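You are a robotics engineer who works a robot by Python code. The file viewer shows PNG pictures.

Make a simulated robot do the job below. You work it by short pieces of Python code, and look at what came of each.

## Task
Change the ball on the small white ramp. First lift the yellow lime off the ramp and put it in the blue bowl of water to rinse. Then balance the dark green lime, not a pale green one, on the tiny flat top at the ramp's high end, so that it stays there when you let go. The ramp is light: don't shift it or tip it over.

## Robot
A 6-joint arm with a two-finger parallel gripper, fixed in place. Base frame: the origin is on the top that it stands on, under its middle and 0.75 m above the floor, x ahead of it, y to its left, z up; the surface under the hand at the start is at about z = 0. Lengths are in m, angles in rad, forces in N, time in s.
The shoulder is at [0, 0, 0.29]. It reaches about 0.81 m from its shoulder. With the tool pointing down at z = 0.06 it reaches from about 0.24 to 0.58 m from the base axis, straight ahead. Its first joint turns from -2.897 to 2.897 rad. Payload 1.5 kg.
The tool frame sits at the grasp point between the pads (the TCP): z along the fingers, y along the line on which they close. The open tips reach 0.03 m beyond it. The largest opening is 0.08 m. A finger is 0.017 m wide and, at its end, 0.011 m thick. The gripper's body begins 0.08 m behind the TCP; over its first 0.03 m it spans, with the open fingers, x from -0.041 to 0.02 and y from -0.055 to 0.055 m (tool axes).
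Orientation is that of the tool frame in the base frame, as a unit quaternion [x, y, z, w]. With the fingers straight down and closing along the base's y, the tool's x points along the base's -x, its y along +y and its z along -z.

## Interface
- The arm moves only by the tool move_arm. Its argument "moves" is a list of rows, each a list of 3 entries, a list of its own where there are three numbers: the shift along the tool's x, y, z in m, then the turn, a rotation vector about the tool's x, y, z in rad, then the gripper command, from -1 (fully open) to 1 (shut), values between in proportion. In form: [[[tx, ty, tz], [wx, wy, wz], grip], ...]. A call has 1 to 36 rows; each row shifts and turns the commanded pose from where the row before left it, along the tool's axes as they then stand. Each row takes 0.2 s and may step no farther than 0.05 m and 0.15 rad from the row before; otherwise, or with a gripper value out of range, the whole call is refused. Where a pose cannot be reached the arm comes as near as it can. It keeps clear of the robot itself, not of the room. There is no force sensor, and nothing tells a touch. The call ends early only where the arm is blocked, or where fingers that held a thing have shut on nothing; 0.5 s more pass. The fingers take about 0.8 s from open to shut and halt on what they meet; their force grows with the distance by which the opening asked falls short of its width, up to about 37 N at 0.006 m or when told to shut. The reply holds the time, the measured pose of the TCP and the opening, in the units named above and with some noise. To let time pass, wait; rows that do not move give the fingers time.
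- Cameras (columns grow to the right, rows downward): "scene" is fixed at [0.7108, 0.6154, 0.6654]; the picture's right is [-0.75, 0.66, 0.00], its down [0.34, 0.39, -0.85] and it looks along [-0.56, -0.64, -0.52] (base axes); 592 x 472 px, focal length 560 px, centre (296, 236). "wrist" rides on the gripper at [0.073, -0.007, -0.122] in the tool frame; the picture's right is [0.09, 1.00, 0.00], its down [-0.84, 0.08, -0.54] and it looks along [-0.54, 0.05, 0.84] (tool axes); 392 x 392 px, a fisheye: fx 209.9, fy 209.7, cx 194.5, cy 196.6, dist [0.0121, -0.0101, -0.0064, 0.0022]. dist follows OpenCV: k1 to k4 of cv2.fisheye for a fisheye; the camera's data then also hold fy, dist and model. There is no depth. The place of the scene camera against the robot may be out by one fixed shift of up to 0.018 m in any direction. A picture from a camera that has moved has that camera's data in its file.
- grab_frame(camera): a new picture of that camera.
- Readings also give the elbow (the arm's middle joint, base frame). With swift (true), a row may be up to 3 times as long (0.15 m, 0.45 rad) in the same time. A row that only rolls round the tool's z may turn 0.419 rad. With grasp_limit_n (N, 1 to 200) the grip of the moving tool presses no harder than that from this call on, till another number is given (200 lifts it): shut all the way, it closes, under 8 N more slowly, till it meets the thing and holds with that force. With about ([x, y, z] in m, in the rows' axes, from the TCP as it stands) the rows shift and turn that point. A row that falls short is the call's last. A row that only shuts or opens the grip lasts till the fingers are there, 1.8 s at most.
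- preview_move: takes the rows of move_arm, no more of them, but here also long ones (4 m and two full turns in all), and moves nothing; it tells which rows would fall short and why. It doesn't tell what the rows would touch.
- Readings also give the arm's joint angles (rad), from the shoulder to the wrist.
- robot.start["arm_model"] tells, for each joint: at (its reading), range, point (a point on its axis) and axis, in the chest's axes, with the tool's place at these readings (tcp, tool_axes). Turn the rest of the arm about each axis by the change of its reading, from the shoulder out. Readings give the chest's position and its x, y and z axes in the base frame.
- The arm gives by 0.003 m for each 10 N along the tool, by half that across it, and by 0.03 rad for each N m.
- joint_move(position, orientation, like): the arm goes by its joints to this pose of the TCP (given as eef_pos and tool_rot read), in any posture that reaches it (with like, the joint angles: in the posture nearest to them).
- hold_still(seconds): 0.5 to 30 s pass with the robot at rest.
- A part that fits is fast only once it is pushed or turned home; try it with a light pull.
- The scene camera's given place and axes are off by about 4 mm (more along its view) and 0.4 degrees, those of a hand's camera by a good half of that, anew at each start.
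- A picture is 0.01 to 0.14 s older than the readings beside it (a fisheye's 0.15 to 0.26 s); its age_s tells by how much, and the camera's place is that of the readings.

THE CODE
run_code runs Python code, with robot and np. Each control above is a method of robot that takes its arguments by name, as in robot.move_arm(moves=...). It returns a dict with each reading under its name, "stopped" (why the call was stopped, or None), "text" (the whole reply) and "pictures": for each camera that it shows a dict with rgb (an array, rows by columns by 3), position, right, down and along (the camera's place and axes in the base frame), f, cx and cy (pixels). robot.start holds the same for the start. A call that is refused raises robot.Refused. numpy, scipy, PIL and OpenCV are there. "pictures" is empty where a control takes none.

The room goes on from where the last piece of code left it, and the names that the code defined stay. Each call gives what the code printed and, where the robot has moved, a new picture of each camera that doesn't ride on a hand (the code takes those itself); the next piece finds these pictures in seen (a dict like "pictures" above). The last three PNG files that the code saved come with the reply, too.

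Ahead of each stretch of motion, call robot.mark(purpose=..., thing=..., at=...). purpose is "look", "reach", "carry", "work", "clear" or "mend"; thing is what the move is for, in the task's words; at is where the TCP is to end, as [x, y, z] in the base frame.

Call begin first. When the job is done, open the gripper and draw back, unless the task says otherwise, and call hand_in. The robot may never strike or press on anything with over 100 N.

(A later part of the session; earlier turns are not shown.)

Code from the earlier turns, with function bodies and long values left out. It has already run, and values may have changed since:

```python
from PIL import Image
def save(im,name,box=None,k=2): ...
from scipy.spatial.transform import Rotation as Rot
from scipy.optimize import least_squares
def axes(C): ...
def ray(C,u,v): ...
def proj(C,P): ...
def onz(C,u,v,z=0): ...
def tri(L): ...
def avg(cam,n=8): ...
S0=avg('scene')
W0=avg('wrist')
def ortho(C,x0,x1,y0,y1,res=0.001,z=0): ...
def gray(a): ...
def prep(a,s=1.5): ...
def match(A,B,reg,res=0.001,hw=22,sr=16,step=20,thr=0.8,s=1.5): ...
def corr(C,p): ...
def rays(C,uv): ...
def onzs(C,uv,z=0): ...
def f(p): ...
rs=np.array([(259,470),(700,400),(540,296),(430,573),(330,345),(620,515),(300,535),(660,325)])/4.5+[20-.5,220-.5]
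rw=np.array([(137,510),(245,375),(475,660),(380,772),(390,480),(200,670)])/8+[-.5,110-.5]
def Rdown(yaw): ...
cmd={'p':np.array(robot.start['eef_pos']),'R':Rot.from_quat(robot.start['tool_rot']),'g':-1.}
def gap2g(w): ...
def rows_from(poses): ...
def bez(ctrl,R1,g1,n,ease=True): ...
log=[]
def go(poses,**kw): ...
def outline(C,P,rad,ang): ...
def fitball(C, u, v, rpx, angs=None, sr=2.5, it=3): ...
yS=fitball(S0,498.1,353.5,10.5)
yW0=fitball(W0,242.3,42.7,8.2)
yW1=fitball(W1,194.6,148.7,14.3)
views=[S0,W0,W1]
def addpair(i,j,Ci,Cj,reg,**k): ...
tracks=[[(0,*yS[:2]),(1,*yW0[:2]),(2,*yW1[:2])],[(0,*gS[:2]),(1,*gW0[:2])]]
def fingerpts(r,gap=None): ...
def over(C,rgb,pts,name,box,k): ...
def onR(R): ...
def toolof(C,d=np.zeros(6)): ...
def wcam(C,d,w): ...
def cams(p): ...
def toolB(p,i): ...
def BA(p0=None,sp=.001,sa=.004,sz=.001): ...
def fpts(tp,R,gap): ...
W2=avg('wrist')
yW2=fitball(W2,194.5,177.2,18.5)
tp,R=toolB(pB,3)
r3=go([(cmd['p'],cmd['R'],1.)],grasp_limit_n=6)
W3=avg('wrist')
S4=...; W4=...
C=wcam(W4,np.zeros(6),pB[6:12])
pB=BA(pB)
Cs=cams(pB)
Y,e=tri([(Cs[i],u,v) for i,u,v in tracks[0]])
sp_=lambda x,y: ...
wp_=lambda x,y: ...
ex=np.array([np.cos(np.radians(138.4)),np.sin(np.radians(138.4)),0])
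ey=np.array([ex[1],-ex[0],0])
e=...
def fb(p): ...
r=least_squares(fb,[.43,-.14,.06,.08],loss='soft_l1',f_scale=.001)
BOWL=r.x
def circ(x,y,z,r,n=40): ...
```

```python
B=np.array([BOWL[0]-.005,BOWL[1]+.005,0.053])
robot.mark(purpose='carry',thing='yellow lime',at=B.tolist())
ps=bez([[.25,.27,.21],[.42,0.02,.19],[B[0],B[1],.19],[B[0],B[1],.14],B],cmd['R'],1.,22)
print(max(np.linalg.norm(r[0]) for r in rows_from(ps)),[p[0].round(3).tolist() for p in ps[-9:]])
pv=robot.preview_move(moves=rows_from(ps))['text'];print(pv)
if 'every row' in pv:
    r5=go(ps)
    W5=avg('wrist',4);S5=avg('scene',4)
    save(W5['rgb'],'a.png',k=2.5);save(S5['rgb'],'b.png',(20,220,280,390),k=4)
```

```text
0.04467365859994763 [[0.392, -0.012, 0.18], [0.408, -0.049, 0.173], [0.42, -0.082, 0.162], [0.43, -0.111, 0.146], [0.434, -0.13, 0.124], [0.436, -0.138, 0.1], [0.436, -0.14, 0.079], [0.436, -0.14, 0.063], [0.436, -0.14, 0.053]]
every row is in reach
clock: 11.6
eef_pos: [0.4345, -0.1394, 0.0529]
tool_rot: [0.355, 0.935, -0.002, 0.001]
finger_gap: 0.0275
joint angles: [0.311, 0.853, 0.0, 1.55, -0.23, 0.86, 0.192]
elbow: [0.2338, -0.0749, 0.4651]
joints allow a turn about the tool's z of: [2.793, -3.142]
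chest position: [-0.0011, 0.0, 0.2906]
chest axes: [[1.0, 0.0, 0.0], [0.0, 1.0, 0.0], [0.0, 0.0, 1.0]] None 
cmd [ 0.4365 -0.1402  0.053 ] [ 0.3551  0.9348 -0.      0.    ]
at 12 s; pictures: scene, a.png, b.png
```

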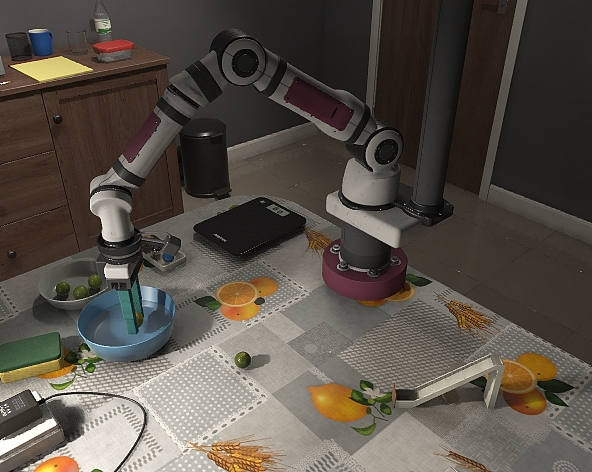

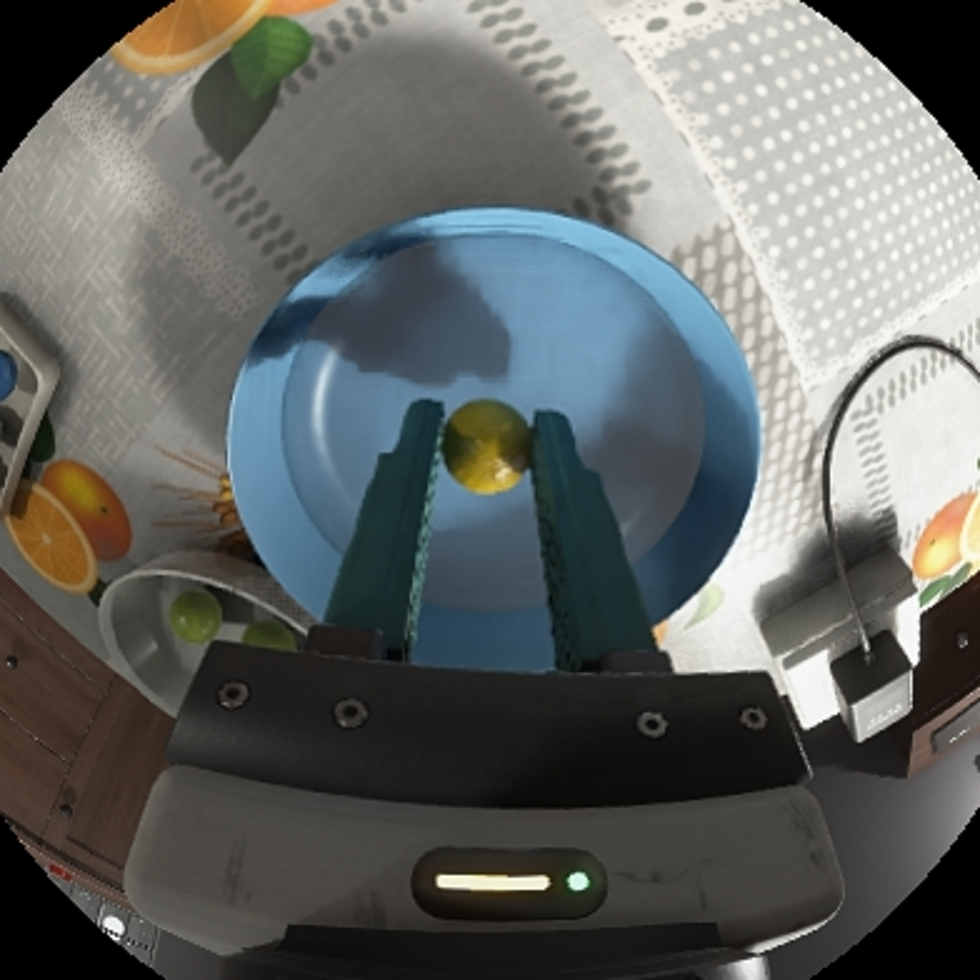

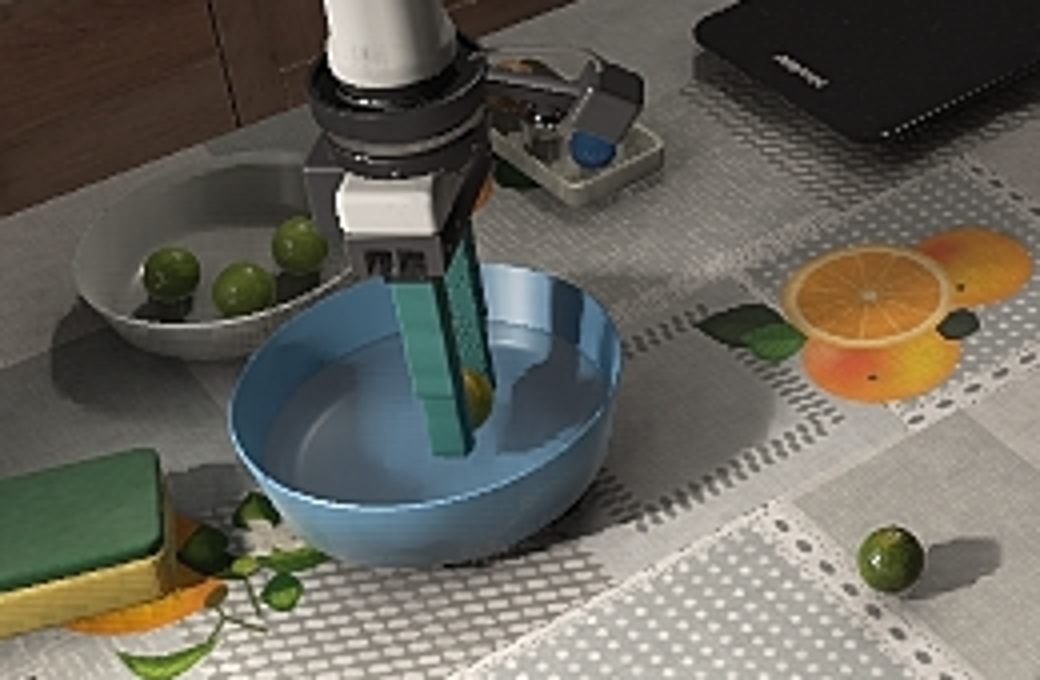

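```python
for nm,(u,v) in dict(lone=(242,357),b1=(63,286),b2=(81,290),b3=(95,279),cloth_lone=(255,375),cloth_bowl=(55,330)).items():
    print(nm,np.median(S0['rgb'][v-3:v+4,u-3:u+4].reshape(-1,3),0))
G,e=tri([(Cs[i],u,v) for i,u,v in tracks[1]]);print(G)
robot.mark(purpose='clear',thing='yellow lime',at=cmd['p'].tolist())
r6=go([(cmd['p'],cmd['R'],gap2g(.044))])
pre=np.array([G[0],G[1],.072])
robot.mark(purpose='reach',thing='dark green lime',at=pre.tolist())
ps=bez([[B[0],B[1],.17],[G[0],G[1],.15],pre],cmd['R'],gap2g(.044),12)
print(max(np.linalg.norm(r[0]) for r in rows_from(ps)),[p[0].round(3).tolist() for p in ps])
r7=go(ps)
W7=avg('wrist');S7=avg('scene')
save(W7['rgb'],'a.png',k=2.5);save(S7['rgb'],'b.png',(20,220,280,390),k=4)
```

```text
lone [85. 86. 34.]
b1 [56. 65. 27.]
b2 [72. 80. 34.]
b3 [69. 76. 34.]
cloth_lone [160. 154. 144.]
cloth_bowl [98. 98. 91.]
[0.33894798 0.04419367 0.01269588]
clock: 12.1
eef_pos: [0.4345, -0.1394, 0.0527]
tool_rot: [0.355, 0.935, -0.002, 0.001]
finger_gap: 0.0447
joint angles: [0.311, 0.853, 0.0, 1.55, -0.229, 0.859, 0.194]
elbow: [0.2338, -0.0749, 0.4651]
joints allow a turn about the tool's z of: [2.793, -3.142]
chest position: [-0.0011, 0.0, 0.2906]
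chest axes: [[1.0, 0.0, 0.0], [0.0, 1.0, 0.0], [0.0, 0.0, 1.0]] None 
cmd [ 0.4365 -0.1402  0.053 ] [ 0.3551  0.9348 -0.      0.    ]
0.03338982764274281 [[0.436, -0.14, 0.063], [0.435, -0.137, 0.079], [0.43, -0.128, 0.099], [0.42, -0.109, 0.118], [0.407, -0.084, 0.13], [0.391, -0.055, 0.135], [0.376, -0.025, 0.134], [0.362, 0.002, 0.126], [0.35, 0.023, 0.113], [0.343, 0.037, 0.097], [0.339, 0.043, 0.081], [0.339, 0.044, 0.072]]
clock: 15.0
eef_pos: [0.3375, 0.0443, 0.072]
tool_rot: [0.355, 0.935, -0.002, 0.001]
finger_gap: 0.0447
joint angles: [-0.133, 0.55, 0.0, 2.105, -0.152, 0.565, 0.723]
elbow: [0.1818, 0.0246, 0.5299]
joints allow a turn about the tool's z of: [2.269, -3.665]
chest position: [-0.0011, 0.0, 0.2906]
chest axes: [[1.0, 0.0, 0.0], [0.0, 1.0, 0.0], [0.0, 0.0, 1.0]] None 
cmd [0.3389 0.0442 0.072 ] [ 0.3551  0.9348 -0.      0.    ]
at 15 s; pictures: scene, a.png, b.png
```

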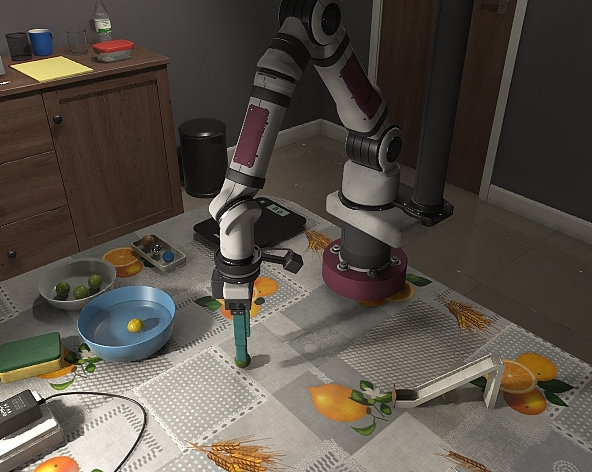

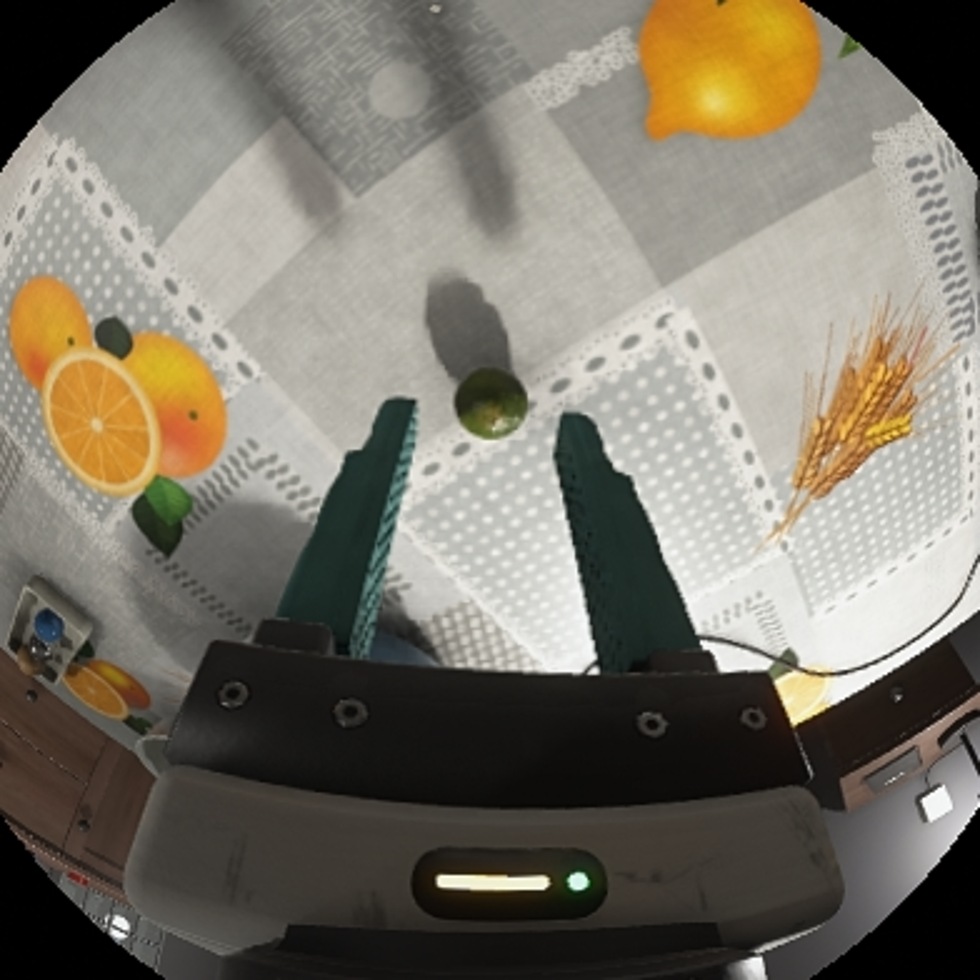

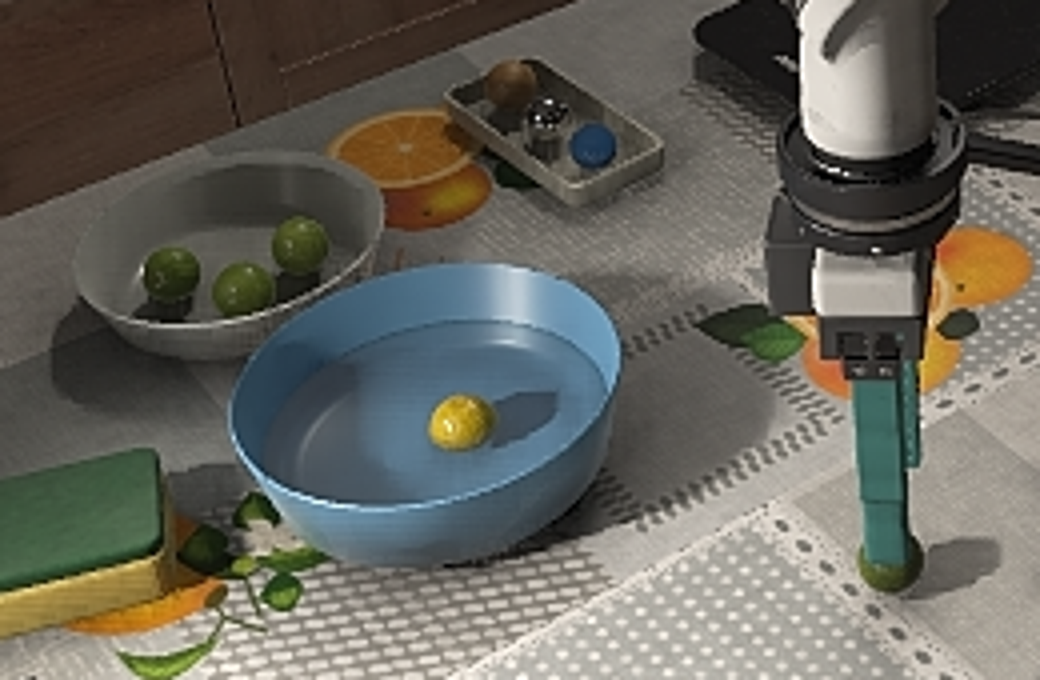

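```python
gW7=fitball(W7,491/2.5-.5,404/2.5-.5,14.3);print(gW7)
views.append(W7);C=wcam(W7,np.zeros(6),pB[6:12]);tracks[1].append((5,*gW7[:2]))
addpair(0,5,Cs[0],C,(.1,.6,-.25,.35),sr=6);addpair(1,5,Cs[1],C,(.1,.6,-.25,.35),sr=6)
pB=BA(pB);Cs=cams(pB)
G,e=tri([(Cs[i],u,v) for i,u,v in tracks[1]]);tp,R=toolB(pB,5);print(G,e,tp,R.T@(G-tp),np.linalg.norm(G-Cs[5]['position'])*np.sin(gW7[2]))
Y,e=tri([(Cs[i],u,v) for i,u,v in tracks[0]]);print(Y,e,[toolB(pB,i)[0] for i in (2,3,4)]);t3,R3=toolB(pB,3);print(R3.T@(Y-t3))
over(Cs[5],W7['rgb'],np.r_[fpts(tp,R,.0447),[G]],'a.png',(140,120,250,220),9)
over(Cs[0],S7['rgb'],np.r_[fpts(tp,R,.0447),[G]],'b.png',(210,305,280,380),10)
I=Image.new('RGB',(1200,500))
I.paste(Image.fromarray(S0['rgb']).crop((45,262,115,312)).resize((700,500),Image.BICUBIC),(0,0));I.paste(Image.fromarray(S0['rgb']).crop((217,335,267,385)).resize((500,500),Image.BICUBIC),(700,0));I.save('c.png')
```

```text
(np.float64(196.01586361334225), np.float64(160.91665846781572), np.float64(0.06889034678972265), np.float64(0.18939425131339044))
0 5 118
1 5 122
lm 2 2 [ 1.6  -0.41]
lm 2 2 [-0.84 -0.66]
lm 2 2 [-0.52  0.88]
lm 0 2 [-0.35 -0.13]
lm 0 2 [ 0.15 -0.1 ]
lm 0 2 [-0.37 -0.26]
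S [-0.0143 -0.009  -0.0059 -0.0101  0.0042  0.0004] W [ 0.     -0.0002 -0.0013  0.0005  0.0027 -0.0015] z -0.0017 
sd [0.0004 0.0004 0.0005 0.0016 0.0019 0.0022 0.0006] 
 [[-0.0007  0.0002  0.0006  0.0001  0.0009  0.0013]
 [-0.0009 -0.0001 -0.0026 -0.003  -0.0019 -0.0072]
 [-0.0003 -0.0003 -0.0023  0.002   0.0004  0.0014]
 [ 0.0001 -0.0002  0.0016 -0.0016  0.001  -0.0001]
 [ 0.0015 -0.      0.0012  0.0021 -0.0001  0.0009]] 0.12224060735867932
[0.34023713 0.04304832 0.01256067] [array([-0.02, -0.05]), array([0.08, 0.01]), array([-0.13,  0.05])] [0.33734805 0.04424018 0.07068977] [-0.00279077  0.00124159  0.05813286] 0.013530185594310717
[0.10472971 0.35361139 0.0997513 ] [array([0.16, 0.06]), array([-0.01,  0.05]), array([-0.1 ,  0.12]), array([-0.1 , -0.01])] [array([0.10782888, 0.35185252, 0.17194076]), array([0.10425729, 0.35482328, 0.12110517]), array([0.10347113, 0.35512919, 0.16490875])]
[-0.00104639 -0.00048218  0.0213624 ]
at 15 s; pictures: a.png, b.png, c.png
```

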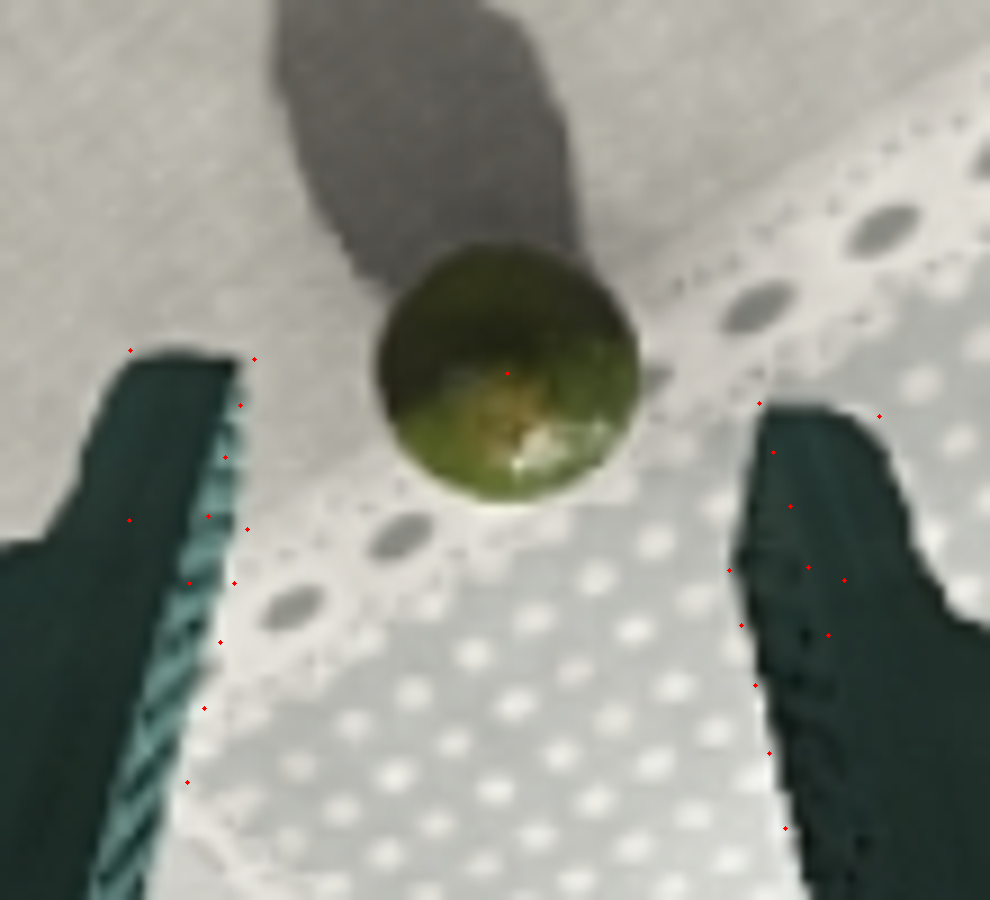

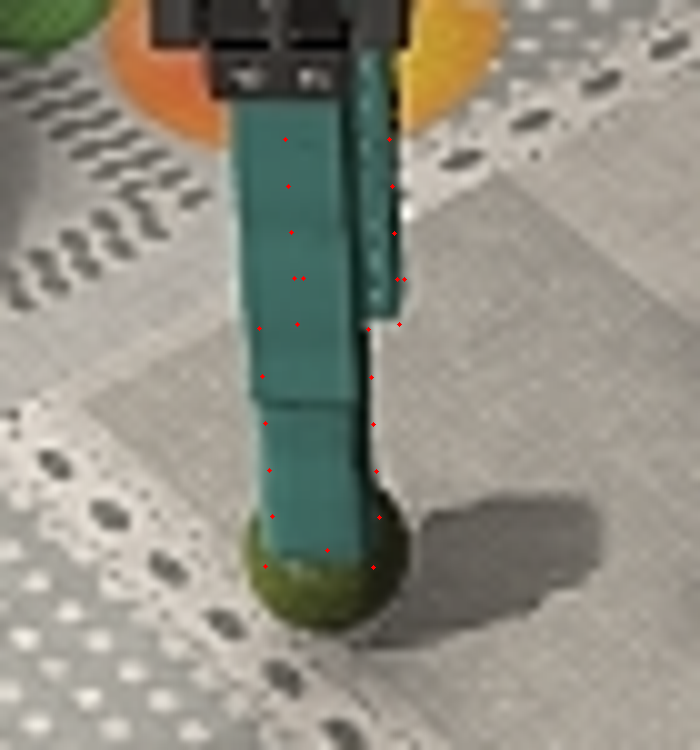

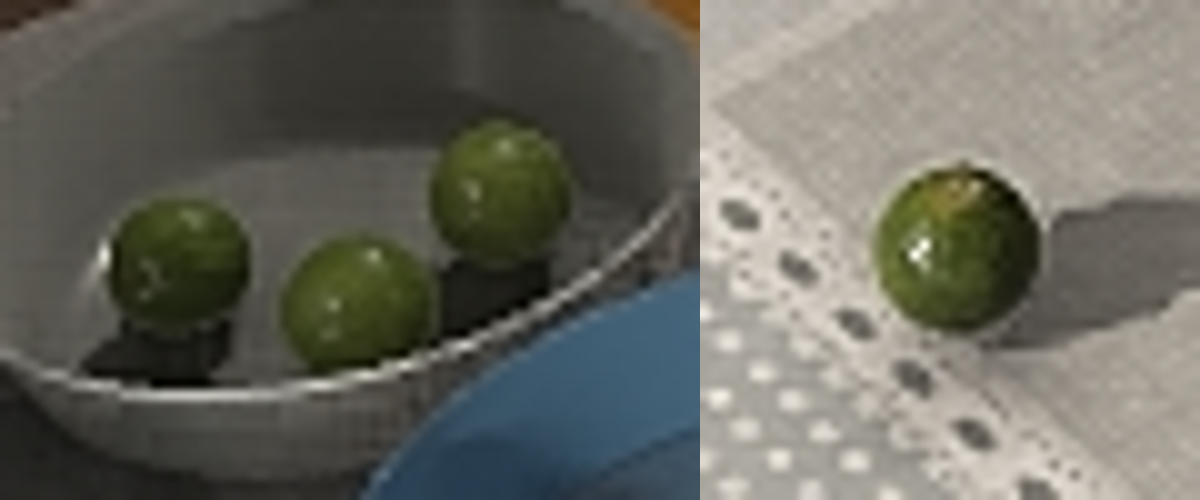

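```python
tgt=cmd['p']+(G-(tp+R@[0,-.0002,.0225]));print(tgt)
robot.mark(purpose='reach',thing='dark green lime',at=tgt.tolist())
r8=go(bez([tgt+[0,0,.02],tgt],cmd['R'],cmd['g'],5))
W8=avg('wrist');S8=avg('scene')
gW8=fitball(W8,194.5,176,17.4);print(gW8)
def intool(C,u,v,a,rad):
    Cc=wcam(C,np.zeros(6),pB[6:12]);tp,R=toolof(C)
    return R.T@(Cc['position']+ray(Cc,u,v)*rad/np.sin(a)-tp)
print(intool(W8,*gW8[:3],.0135))
views.append(W8);C=wcam(W8,np.zeros(6),pB[6:12]);tracks[1].append((6,*gW8[:2]))
addpair(0,6,Cs[0],C,(.1,.6,-.25,.35),sr=6);addpair(5,6,Cs[5],C,(.1,.6,-.25,.35),sr=6,thr=.9)
pB=BA(pB);Cs=cams(pB)
G,e=tri([(Cs[i],u,v) for i,u,v in tracks[1]]);tp,R=toolB(pB,6);print(G,e,tp,R.T@(G-tp),np.linalg.norm(G-Cs[6]['position'])*np.sin(gW8[2]))
over(Cs[6],W8['rgb'],np.r_[fpts(tp,R,.0447),[G]],'a.png',(140,120,250,220),9)
over(Cs[0],S8['rgb'],np.r_[fpts(tp,R,.0447),[G]],'b.png',(210,315,280,390),10)
```

```text
[0.34197824 0.04325374 0.03636994]
clock: 16.3
eef_pos: [0.3404, 0.0422, 0.0376]
tool_rot: [0.355, 0.935, -0.002, 0.0]
finger_gap: 0.0447
joint angles: [-0.126, 0.66, 0.0, 2.086, -0.124, 0.459, 0.742]
elbow: [0.2062, 0.0247, 0.5106]
joints allow a turn about the tool's z of: [2.269, -3.665]
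chest position: [-0.0011, 0.0, 0.2906]
chest axes: [[1.0, 0.0, 0.0], [0.0, 1.0, 0.0], [0.0, 0.0, 1.0]] None 
cmd [0.342  0.0433 0.0364] [ 0.3551  0.9348 -0.      0.    ]
(np.float64(195.87374133135967), np.float64(172.15299478008103), np.float64(0.08190268919703653), np.float64(0.22527481843454433))
[0.00150762 0.00061624 0.02544808]
0 6 76
5 6 111
lm 2 2 [ 1.7  -0.45]
lm 2 2 [-0.91 -0.64]
lm 2 2 [-0.59  0.86]
lm 0 2 [-0.32 -0.1 ]
lm 0 2 [ 0.16 -0.06]
lm 0 2 [-0.41 -0.28]
S [-0.0142 -0.0089 -0.0078 -0.01    0.0032 -0.0002] W [-0.0001 -0.0001 -0.0016  0.0007  0.0033 -0.0025] z -0.0021 
sd [0.0004 0.0004 0.0005 0.0015 0.0017 0.002  0.0005] 
 [[-0.001   0.0003  0.0004  0.0001  0.0007  0.0014]
 [-0.0009 -0.     -0.0025 -0.003  -0.0021 -0.0071]
 [-0.0003 -0.0003 -0.002   0.002   0.0003  0.0014]
 [ 0.0001 -0.0002  0.0018 -0.0016  0.0008 -0.    ]
 [ 0.0006  0.0003  0.0015  0.0019 -0.0006  0.0009]
 [ 0.0011 -0.0006 -0.0012  0.0009  0.0013 -0.0016]] 0.12349643172544537
[0.34114024 0.04265049 0.01217812] [array([-0.04, -0.06]), array([0.08, 0.01]), array([-0.13,  0.06]), array([ 0.01, -0.06])] [0.34188821 0.04121467 0.03758646] [0.00155673 0.00061876 0.0254047 ] 0.013526611693708659
at 16 s; pictures: scene, a.png, b.png
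```

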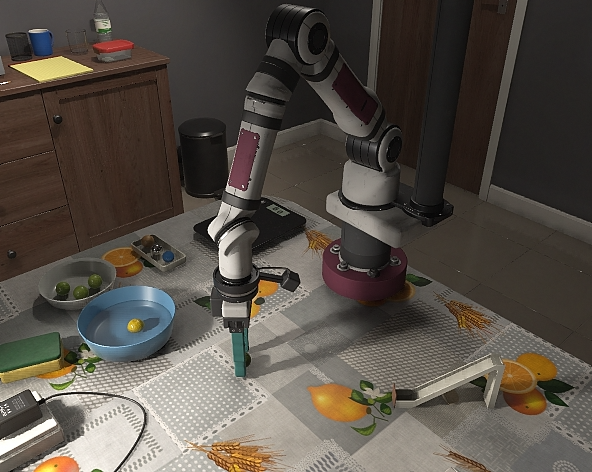

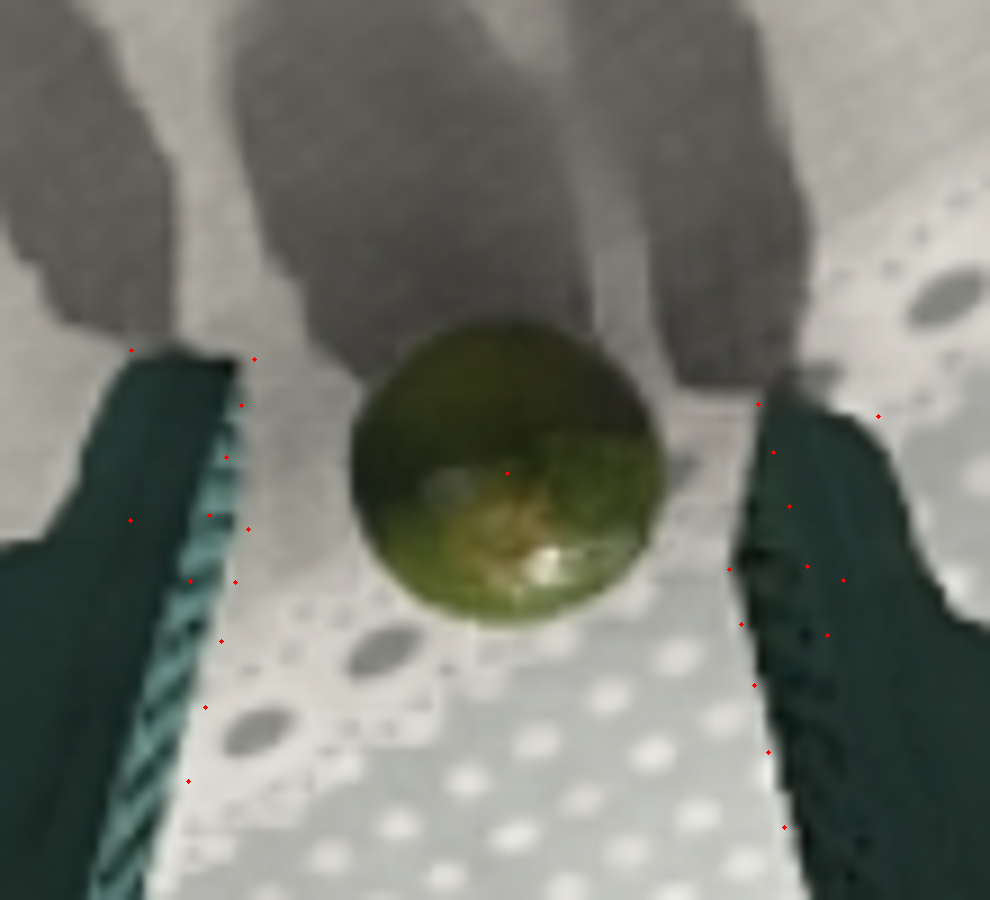

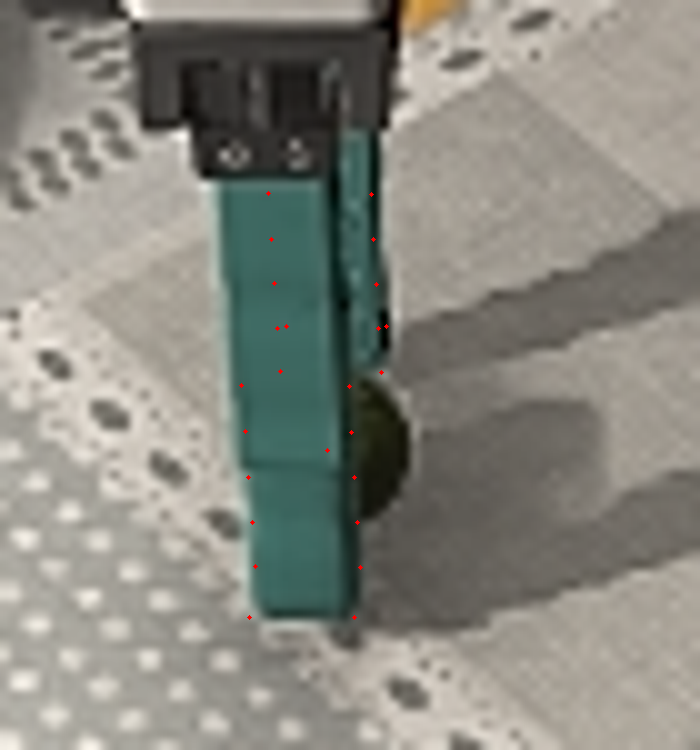

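```python
tgt=cmd['p']+cmd['R'].apply([.001,.0004,.003])
robot.mark(purpose='reach',thing='dark green lime',at=tgt.tolist())
r9=go([(tgt,cmd['R'],gap2g(.037)),(tgt,cmd['R'],1.)],grasp_limit_n=6)
W9=avg('wrist');S9=avg('scene')
angs=np.r_[np.arange(20,161,4),np.arange(200,341,4)]
gW9=fitball(W9,194.8,175,17.6,angs,sr=3);print(gW9,intool(W9,*gW9[:3],.01353))
C=wcam(W9,np.zeros(6),pB[6:12]);views.append(W9)
addpair(0,7,Cs[0],C,(.1,.6,-.25,.35),sr=6);addpair(6,7,Cs[6],C,(.1,.6,-.25,.35),sr=6,thr=.93)
pB=BA(pB);Cs=cams(pB);tp,R=toolB(pB,7);G,e=tri([(Cs[i],u,v) for i,u,v in tracks[1]])
G9=onz(Cs[7],*gW9[:2],G[2]);print(G,G9,tp,R.T@(G9-tp))
save(W9['rgb'],'a.png',(140,120,250,220),9)
```

```text
clock: 18.0
eef_pos: [0.3403, 0.0429, 0.0336]
tool_rot: [0.355, 0.935, -0.002, 0.0]
finger_gap: 0.0257
joint angles: [-0.131, 0.67, 0.0, 2.084, -0.122, 0.449, 0.75]
elbow: [0.2085, 0.0275, 0.5072]
joints allow a turn about the tool's z of: [2.269, -3.665]
chest position: [-0.0011, 0.0, 0.2906]
chest axes: [[1.0, 0.0, 0.0], [0.0, 1.0, 0.0], [0.0, 0.0, 1.0]] None 
cmd [0.3415 0.0442 0.0334] [ 0.3551  0.9348 -0.      0.    ]
(np.float64(194.84365288134535), np.float64(176.14026265407443), np.float64(0.084006962242849), np.float64(0.20895960523088625)) [ 0.00049299 -0.00010917  0.02033678]
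0 7 84
6 7 114
lm 2 2 [ 1.67 -0.46]
lm 2 2 [-0.84 -0.64]
lm 2 2 [-0.53  0.88]
lm 0 2 [-0.34 -0.14]
lm 0 2 [ 0.16 -0.1 ]
lm 0 2 [-0.41 -0.29]
S [-0.0137 -0.0088 -0.0071 -0.0098  0.0029 -0.0001] W [-0.0001 -0.0001 -0.0014  0.0007  0.0032 -0.0025] z -0.0017 
sd [0.0004 0.0004 0.0005 0.0014 0.0016 0.0019 0.0005] 
 [[-0.001   0.0004  0.0003  0.0002  0.0009  0.0013]
 [-0.001  -0.0001 -0.0027 -0.003  -0.002  -0.0072]
 [-0.0004 -0.0003 -0.0024  0.002   0.0003  0.0014]
 [-0.     -0.0002  0.0015 -0.0016  0.0009 -0.    ]
 [ 0.0009  0.0003  0.0011  0.0019 -0.0005  0.0008]
 [ 0.0014 -0.0006 -0.0017  0.0009  0.0015 -0.0017]
 [-0.0003 -0.0001  0.0023 -0.0003 -0.0008  0.0005]] 0.1249785437961971
[0.34095234 0.04286809 0.01257635] [0.34099986 0.0433199  0.01257635] [0.34160622 0.04302651 0.03252671] [ 0.00070335 -0.00014441  0.01994881]
at 18 s; pictures: scene, a.png
```

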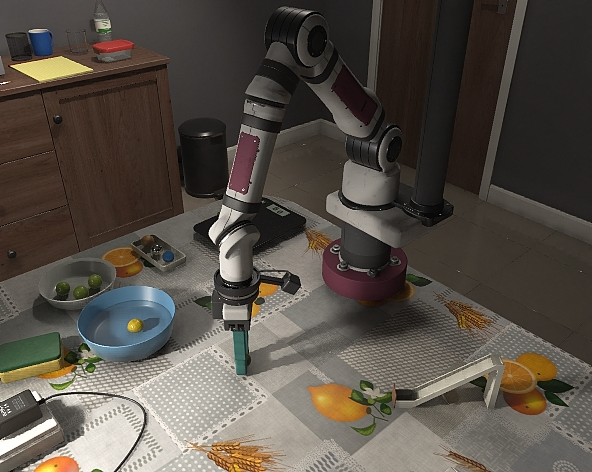

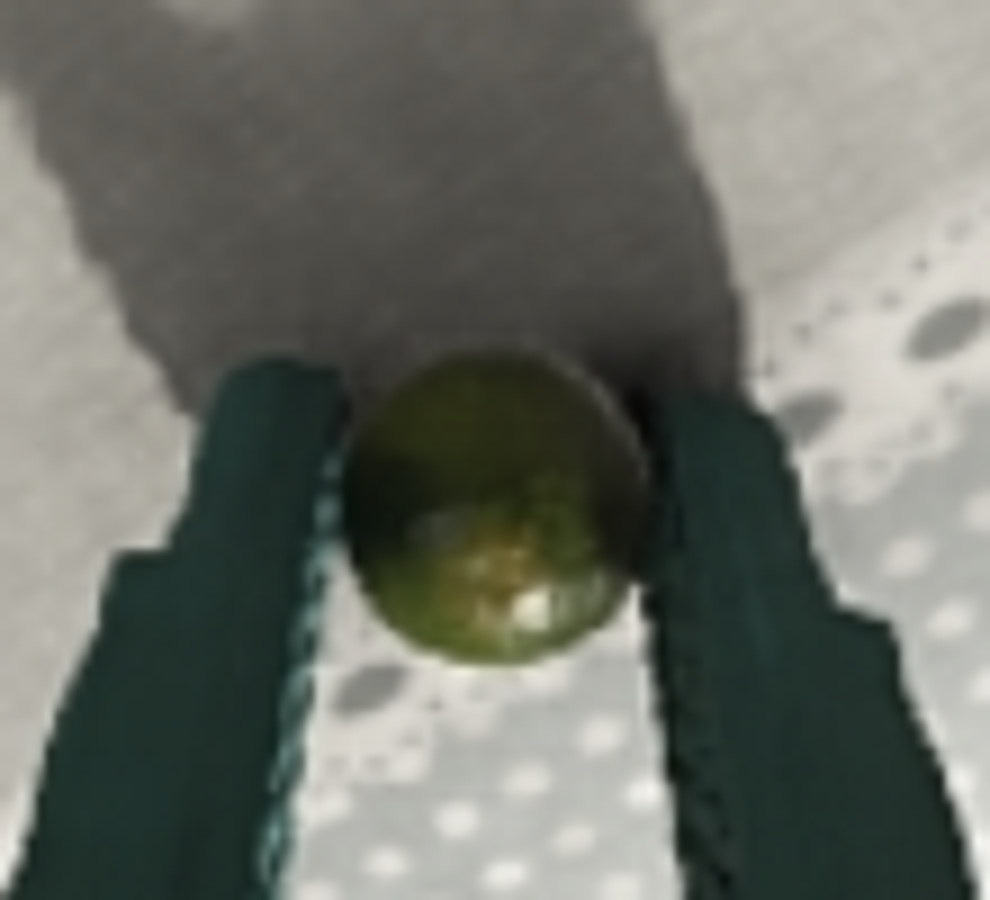

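```python
Y,e=tri([(Cs[i],u,v) for i,u,v in tracks[0]]);print(Y,[np.linalg.norm(Y-Cs[i]['position'])*np.sin(b[2]) for i,b in enumerate([yS,yW0,yW1,yW2])])
yb=fitball(S7,135.2,325.3,7.5);print('yellow in bowl',onz(Cs[0],*yb[:2],.017),B)
SS=np.mean([S4['rgb'],S5['rgb'],S7['rgb'],S8['rgb'],S9['rgb']],0).round().astype(np.uint8)
def L(a,b,c): return Y+a*ex+b*ey+np.array([0,0,c])
def loc(P): P=P-Y; return np.array([P@ex,P@ey,P[2]])
def stretch(im,lo,hi): return np.clip((im.astype(float)-lo)*255/(hi-lo),0,255).astype(np.uint8)
pts=[L(a,b,-.0111) for a in(-.0045,.0083) for b in (-.0129,.0112)]
over(Cs[0],stretch(SS,50,210),pts,'a.png',(480,345,512,375),30)
over(Cs[4],stretch(W4['rgb'],60,255),pts,'b.png',(178,137,212,167),30)
over(Cs[3],stretch(W2['rgb'],0,160),pts,'c.png',(170,148,220,198),20)
```

```text
[0.10484755 0.35349461 0.09982862] [np.float64(0.01470145239980621), np.float64(0.014569083909864949), np.float64(0.014309848162062114), np.float64(0.014293334289410965)]
yellow in bowl [ 0.43663768 -0.14658832  0.017     ] [ 0.43649031 -0.14015726  0.053     ]
at 18 s; pictures: a.png, b.png, c.png
```

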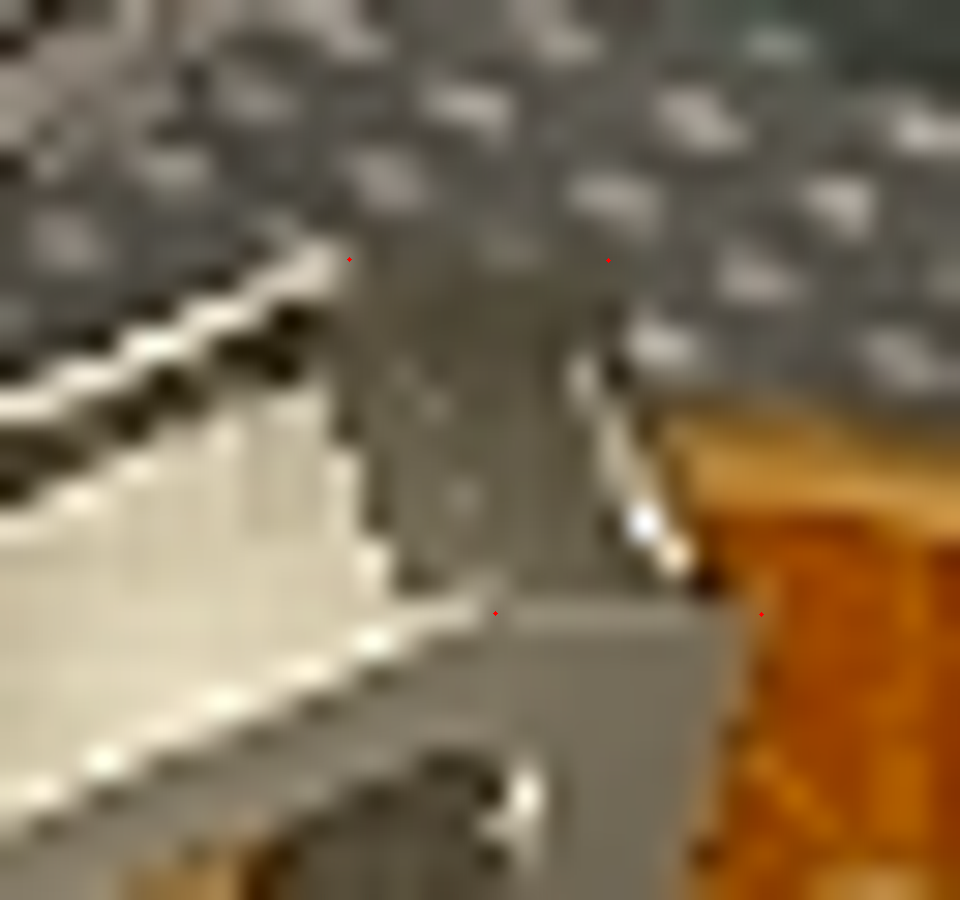

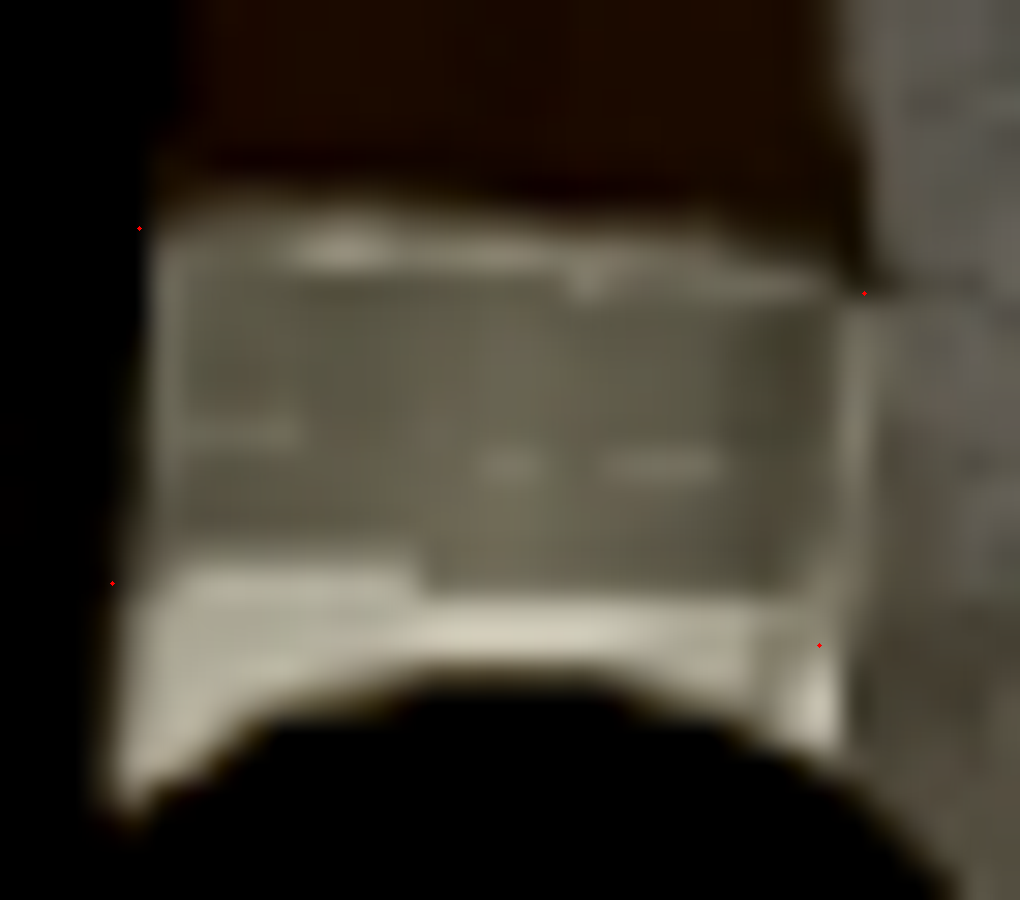

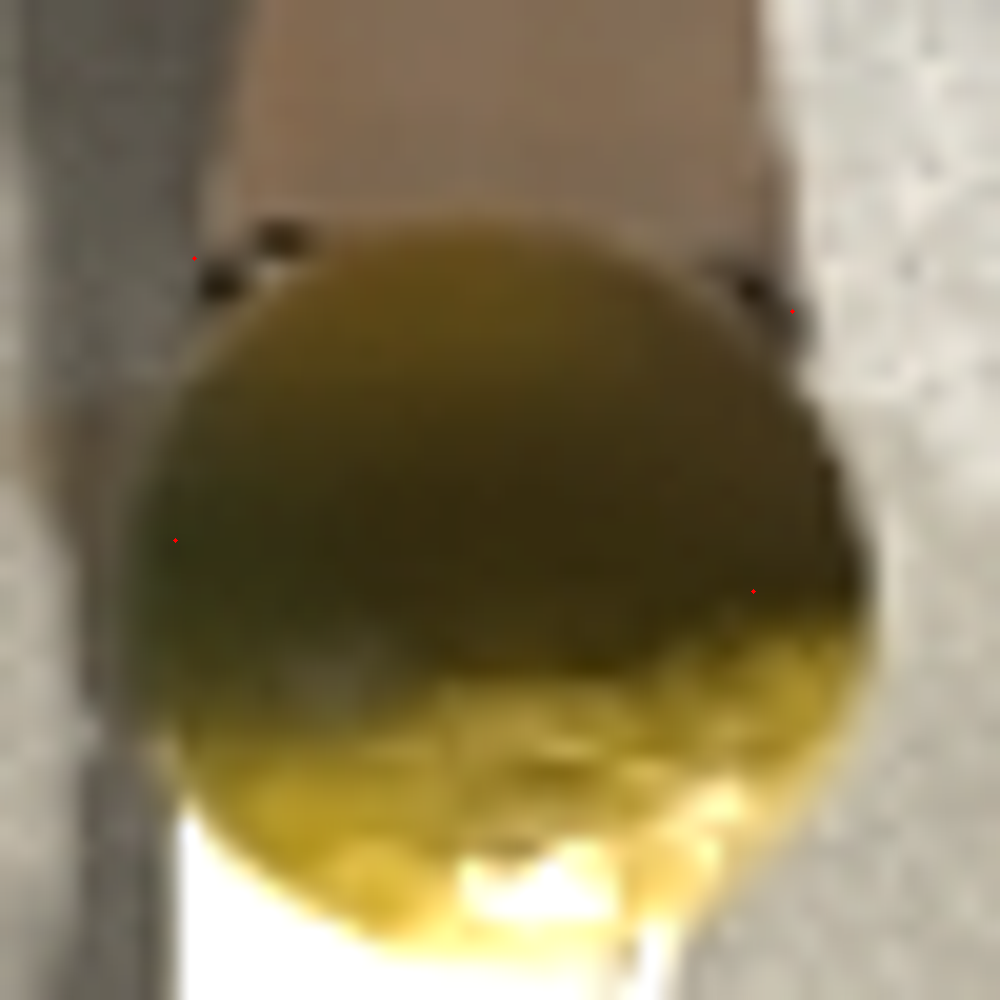

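```python
s_=lambda x,y:(Cs[0],480+x/30-.5,345+y/30-.5);w_=lambda x,y:(Cs[4],178+x/30-.5,137+y/30-.5)
def line2(obs,idx):
    A=np.zeros((2,2));b=np.zeros(2)
    for C,u,v in obs:
        o=loc(C['position'])[idx];d=(loc(C['position']+ray(C,u,v))[idx]-o);d/=np.linalg.norm(d);M=np.eye(2)-np.outer(d,d);A+=M;b+=M@o
    return (np.linalg.solve(A,b)*1000).round(1)
print('crease',line2([s_(345,447),s_(375,542),w_(420,582)],[0,2]))
print('lip bright',line2([s_(582,375),s_(612,450),s_(643,522),s_(678,555),w_(340,250),w_(500,255),w_(590,280),w_(770,287)],[0,2]))
print('lip outer',line2([s_(655,420),s_(690,500),s_(725,570),w_(340,207),w_(600,228),w_(800,255)],[0,2]))
print('mid seam',line2([s_(405,372),s_(432,403),s_(462,495),w_(250,433),w_(510,465),w_(665,463)],[0,2]))
print('near rail outer top',line2([s_(600,632),w_(875,450)],[1,2]),'inner',line2([s_(600,598),w_(838,450)],[1,2]))
print('far rail outer top',line2([s_(340,245),w_(143,420)],[1,2]))
for z in(-.0143,-.015):
    print(z,'crease W',(loc(onz(*w_(420,582),Y[2]+z))*1000).round(1),'S',(loc(onz(*s_(360,495),Y[2]+z))*1000).round(1),'seam',(loc(onz(*w_(510,458),Y[2]+z))*1000).round(1))
print('far floor corner',[(loc(onz(*s_(322,385),Y[2]+z))*1000).round(1) for z in(-.0143,-.015)])
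print('leg foot',loc(onz(Cs[3],130+525/8-.5,110+180/8-.5,pB[12]))*1000)
# yellow release
C=wcam(W5,np.zeros(6),pB[6:12]);views.append(W5)
addpair(0,8,Cs[0],C,(.15,.65,-.4,.15),sr=7);addpair(5,8,Cs[5],C,(.15,.65,-.4,.15),sr=7,thr=.85)
pB=BA(pB);Cs=cams(pB);tp,R=toolB(pB,8);Y,e=tri([(Cs[i],u,v) for i,u,v in tracks[0]])
P=tp+R@[-.001,-.0004,.0213];print(P)
for z in(.014,.016,.018): d=onz(Cs[0],*yb[:2],z)-P;print(z,d@ex,d@ey)
```

```text
crease [ -5.9 -17. ]
lip bright [  6.8 -15.1]
lip outer [  8.7 -13.8]
mid seam [ -0.9 -16.9]
near rail outer top [ 12.2 -11.3] inner [ 10.9 -10.4]
far rail outer top [-12.2  -9.5]
-0.0143 crease W [ -4.8  -2.4 -14.3] S [ -7.2   0.1 -14.3] seam [  0.1   0.2 -14.3]
-0.015 crease W [ -5.1  -2.4 -15. ] S [ -6.8  -0.6 -15. ] seam [ -0.2   0.2 -15. ]
far floor corner [array([ -6.8,  -7.4, -14.3]), array([ -6.5,  -8.1, -15. ])]
leg foot [   8.12023553   -0.36824903 -101.53746736]
0 8 43
5 8 27
lm 2 2 [ 1.66 -0.5 ]
lm 2 2 [-0.81 -0.61]
lm 2 2 [-0.53  0.92]
lm 0 2 [-0.33 -0.16]
lm 0 2 [ 0.18 -0.11]
lm 0 2 [-0.44 -0.31]
S [-0.0127 -0.0086 -0.0071 -0.0097  0.0015 -0.0008] W [-0.0001 -0.0001 -0.0013  0.0011  0.0037 -0.0034] z -0.0015 
sd [0.0004 0.0004 0.0004 0.0014 0.0015 0.0017 0.0005] 
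 [[-0.001   0.0005  0.0002  0.0002  0.0006  0.0009]
 [-0.0011 -0.0002 -0.0029 -0.003  -0.0024 -0.0076]
 [-0.0005 -0.0005 -0.0025  0.002  -0.      0.001 ]
 [-0.0001 -0.0003  0.0014 -0.0016  0.0006 -0.0004]
 [ 0.0009  0.0008  0.0009  0.0019 -0.0007  0.0003]
 [ 0.0014 -0.0001 -0.0019  0.0009  0.0012 -0.0022]
 [-0.0003  0.0004  0.0021 -0.0003 -0.0011  0.    ]
 [ 0.0002 -0.0011  0.0013  0.0002  0.0023  0.0017]] 0.1260471034426111
[ 0.43675532 -0.14176451  0.0311843 ]
0.014 -0.004638744302019282 -0.0065470659423831614
0.016 -0.003764150895687228 -0.004263671390346116
0.018 -0.0028895574893552886 -0.001980276838309116
at 18 s; pictures: none, as the robot has not moved
```

```python
gt=np.array([.0006,-.0001,.0201])
errs=[toolB(pB,i)[0]-c for i,c in ((2,log[0][0]['p']),(3,log[1][0]['p']),(4,log[3][0]['p']))];print(np.round(errs,4))
Gt=L(-.0007,0,-.0008)
fin=Gt-cmd['R'].apply(gt)-np.mean(errs,0);print(fin)
hov=fin+[0,0,.011]
robot.mark(purpose='carry',thing='dark green lime',at=fin.tolist())
p0=cmd['p']
ps=bez([p0+[0,0,.13],[.29,.22,.21],[hov[0],hov[1],.23],[hov[0],hov[1],.19],hov],cmd['R'],1.,22)
print(max(np.linalg.norm(r[0]) for r in rows_from(ps)),[p[0].round(3).tolist() for p in ps[-9:]])
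pv=robot.preview_move(moves=rows_from(ps))['text'];print(pv)
assert 'every row' in pv
r10=go(ps)
def locate(n=8):
    W=avg('wrist',n);S=avg('scene',n);d=np.zeros(6)
    for it in range(2):
        C=wcam(W,d,pB[6:12]);P=[];U=[]
        for ref in (2,3,4):
            for m in match(Cs[ref],C,(-.1,.4,.1,.7),sr=5 if it==0 else 3,thr=.9):
                q=loc(m[2])
                if abs(q[1])<.045 and q[0]<.035: continue
                if m[1][1]>150 and 100<m[1][0]<290: continue
                P.append(onz(Cs[ref],*m[0],pB[12]));U.append(m[1])
        P=np.array(P);U=np.array(U)
        r=least_squares(lambda d:np.r_[(proj(wcam(W,d,pB[6:12]),P)-U).ravel()/.2,d[:3]/.003,d[3:]/.01],d,loss='cauchy',x_scale=.001);d=r.x
    C=wcam(W,d,pB[6:12]);tp,R=toolof(W,d);print('n',len(P),'res',np.median(abs(r.fun))*.2,'tool',tp.round(4),'err',((tp-cmd['p'])*1000).round(1),'rot',(cmd['R'].inv()*Rot.from_matrix(R)).as_rotvec().round(4))
    return W,S,C,tp,R
def held(W,S,C,tp,R):
    b=fitball(W,194.8,176.1,17.6,angs);print('ball px',np.round(b,4),(intool(W,*b[:3],.01353)*1000).round(1))
    P=tp+R@gt;print('by tool',(loc(P)*1000).round(2))
    u,v=proj(Cs[0],P);bs=fitball(S,u,v,9.9,np.arange(105,290,4),sr=1.5);P2,e=tri([(Cs[0],*bs[:2]),(C,*b[:2])]);print('by tri',(loc(P2)*1000).round(2),e,np.round(bs,4))
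    o=Cs[0];a=np.radians(np.arange(0,360,20))
    over(C,W['rgb'],[L(a_,b_,-.0105) for a_ in(-.0045,.0083) for b_ in (-.0122,.0122)]+[P],'a.png',(155,130,235,220),11)
    over(o,S['rgb'],[o['position']+ray(o,*uv) for uv in outline(o,P,.0137,a)],'b.png',(470,325,530,385),16)
    return P,P2
st=locate();held(*st)
```

```text
[[ 0.0019 -0.0016  0.0022]
 [ 0.0015 -0.0005  0.0005]
 [ 0.0007 -0.0002 -0.0006]]
[0.10453695 0.35331906 0.11856909]
0.033115364053563405 [[0.188, 0.274, 0.2], [0.168, 0.296, 0.2], [0.148, 0.315, 0.197], [0.13, 0.332, 0.191], [0.116, 0.344, 0.179], [0.108, 0.351, 0.164], [0.105, 0.353, 0.149], [0.105, 0.353, 0.137], [0.105, 0.353, 0.13]]
every row is in reach
clock: 22.9
eef_pos: [0.1033, 0.3524, 0.1297]
tool_rot: [0.355, 0.935, -0.002, 0.0]
finger_gap: 0.0257
joint angles: [-1.288, 0.459, 0.0, 1.958, -0.223, 0.846, 1.794]
elbow: [0.0444, 0.1535, 0.5449]
joints allow a turn about the tool's z of: [1.222, -4.712]
chest position: [-0.0011, 0.0, 0.2906]
chest axes: [[1.0, 0.0, 0.0], [0.0, 1.0, 0.0], [0.0, 0.0, 1.0]] None 
cmd [0.1045 0.3533 0.1296] [ 0.3551  0.9348 -0.      0.    ]
Traceback (most recent call last):
  File "code19", line 36, in <module>
    st=locate();held(*st)
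  File "code19", line 19, in locate
    for m in match(Cs[ref],C,(-.1,.4,.1,.7),sr=5 if it==0 else 3,thr=.9):
             ~~~~~^^^^^^^^^^^^^^^^^^^^^^^^^^^^^^^^^^^^^^^^^^^^^^^^^^^^^^
  File "code3", line 12, in match
    if a0[i-hw-5:i+hw+6,j-hw-5:j+hw+6].max(-1).min()<4 or b0[i-hw-sr:i+hw+sr+1,j-hw-sr:j+hw+sr+1].max(-1).min()<4: continue
       ~~~~~~~~~~~~~~~~~~~~~~~~~~~~~~~~~~~~~~~~~~~^^
ValueError: zero-size array to reduction operation minimum which has no identity
at 23 s; pictures: scene
```

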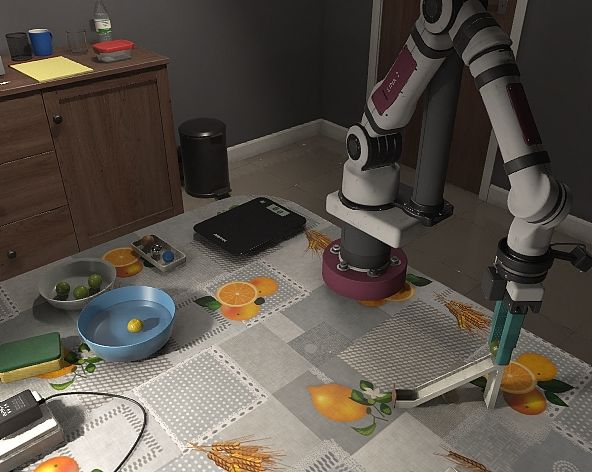

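```python
def locate(n=8):
    W=avg('wrist',n);S=avg('scene',n);d=np.zeros(6)
    for it in range(2):
        C=wcam(W,d,pB[6:12]);P=[];U=[]
        for ref in (2,3,4):
            for m in match(Cs[ref],C,(-.1,.4,.1,.7),sr=5,thr=.9):
                q=loc(m[2])
                if abs(q[1])<.045 and q[0]<.035: continue
                if m[1][1]>150 and 100<m[1][0]<290: continue
                P.append(onz(Cs[ref],*m[0],pB[12]));U.append(m[1])
        P=np.array(P);U=np.array(U)
        r=least_squares(lambda d:np.r_[(proj(wcam(W,d,pB[6:12]),P)-U).ravel()/.2,d[:3]/.003,d[3:]/.01],d,loss='soft_l1' if it==0 else 'cauchy',x_scale=.001);d=r.x
    C=wcam(W,d,pB[6:12]);tp,R=toolof(W,d);print('n',len(P),'res',np.median(abs(r.fun))*.2,'tool',tp.round(4),'err',((tp-cmd['p'])*1000).round(1),'rot',(cmd['R'].inv()*Rot.from_matrix(R)).as_rotvec().round(4))
    return W,S,C,tp,R
st=locate();P,P2=held(*st)
```

```text
n 643 res 0.022131319397473703 tool [0.1046 0.3523 0.1293] err [ 0.  -1.  -0.2] rot [ 0.0033 -0.0043  0.0005]
ball px [1.943151e+02 1.761271e+02 8.360000e-02 2.181000e-01] [-0.1 -0.5 21.4]
by tool [ 0.08 -1.09  9.26]
by tri [ 1.44 -1.2  10.85] [array([-0.36, -0.31]), array([ 0.6 , -0.59])] [5.008126e+02 3.479829e+02 1.790000e-02 1.842000e-01]
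at 23 s; pictures: a.png, b.png
```

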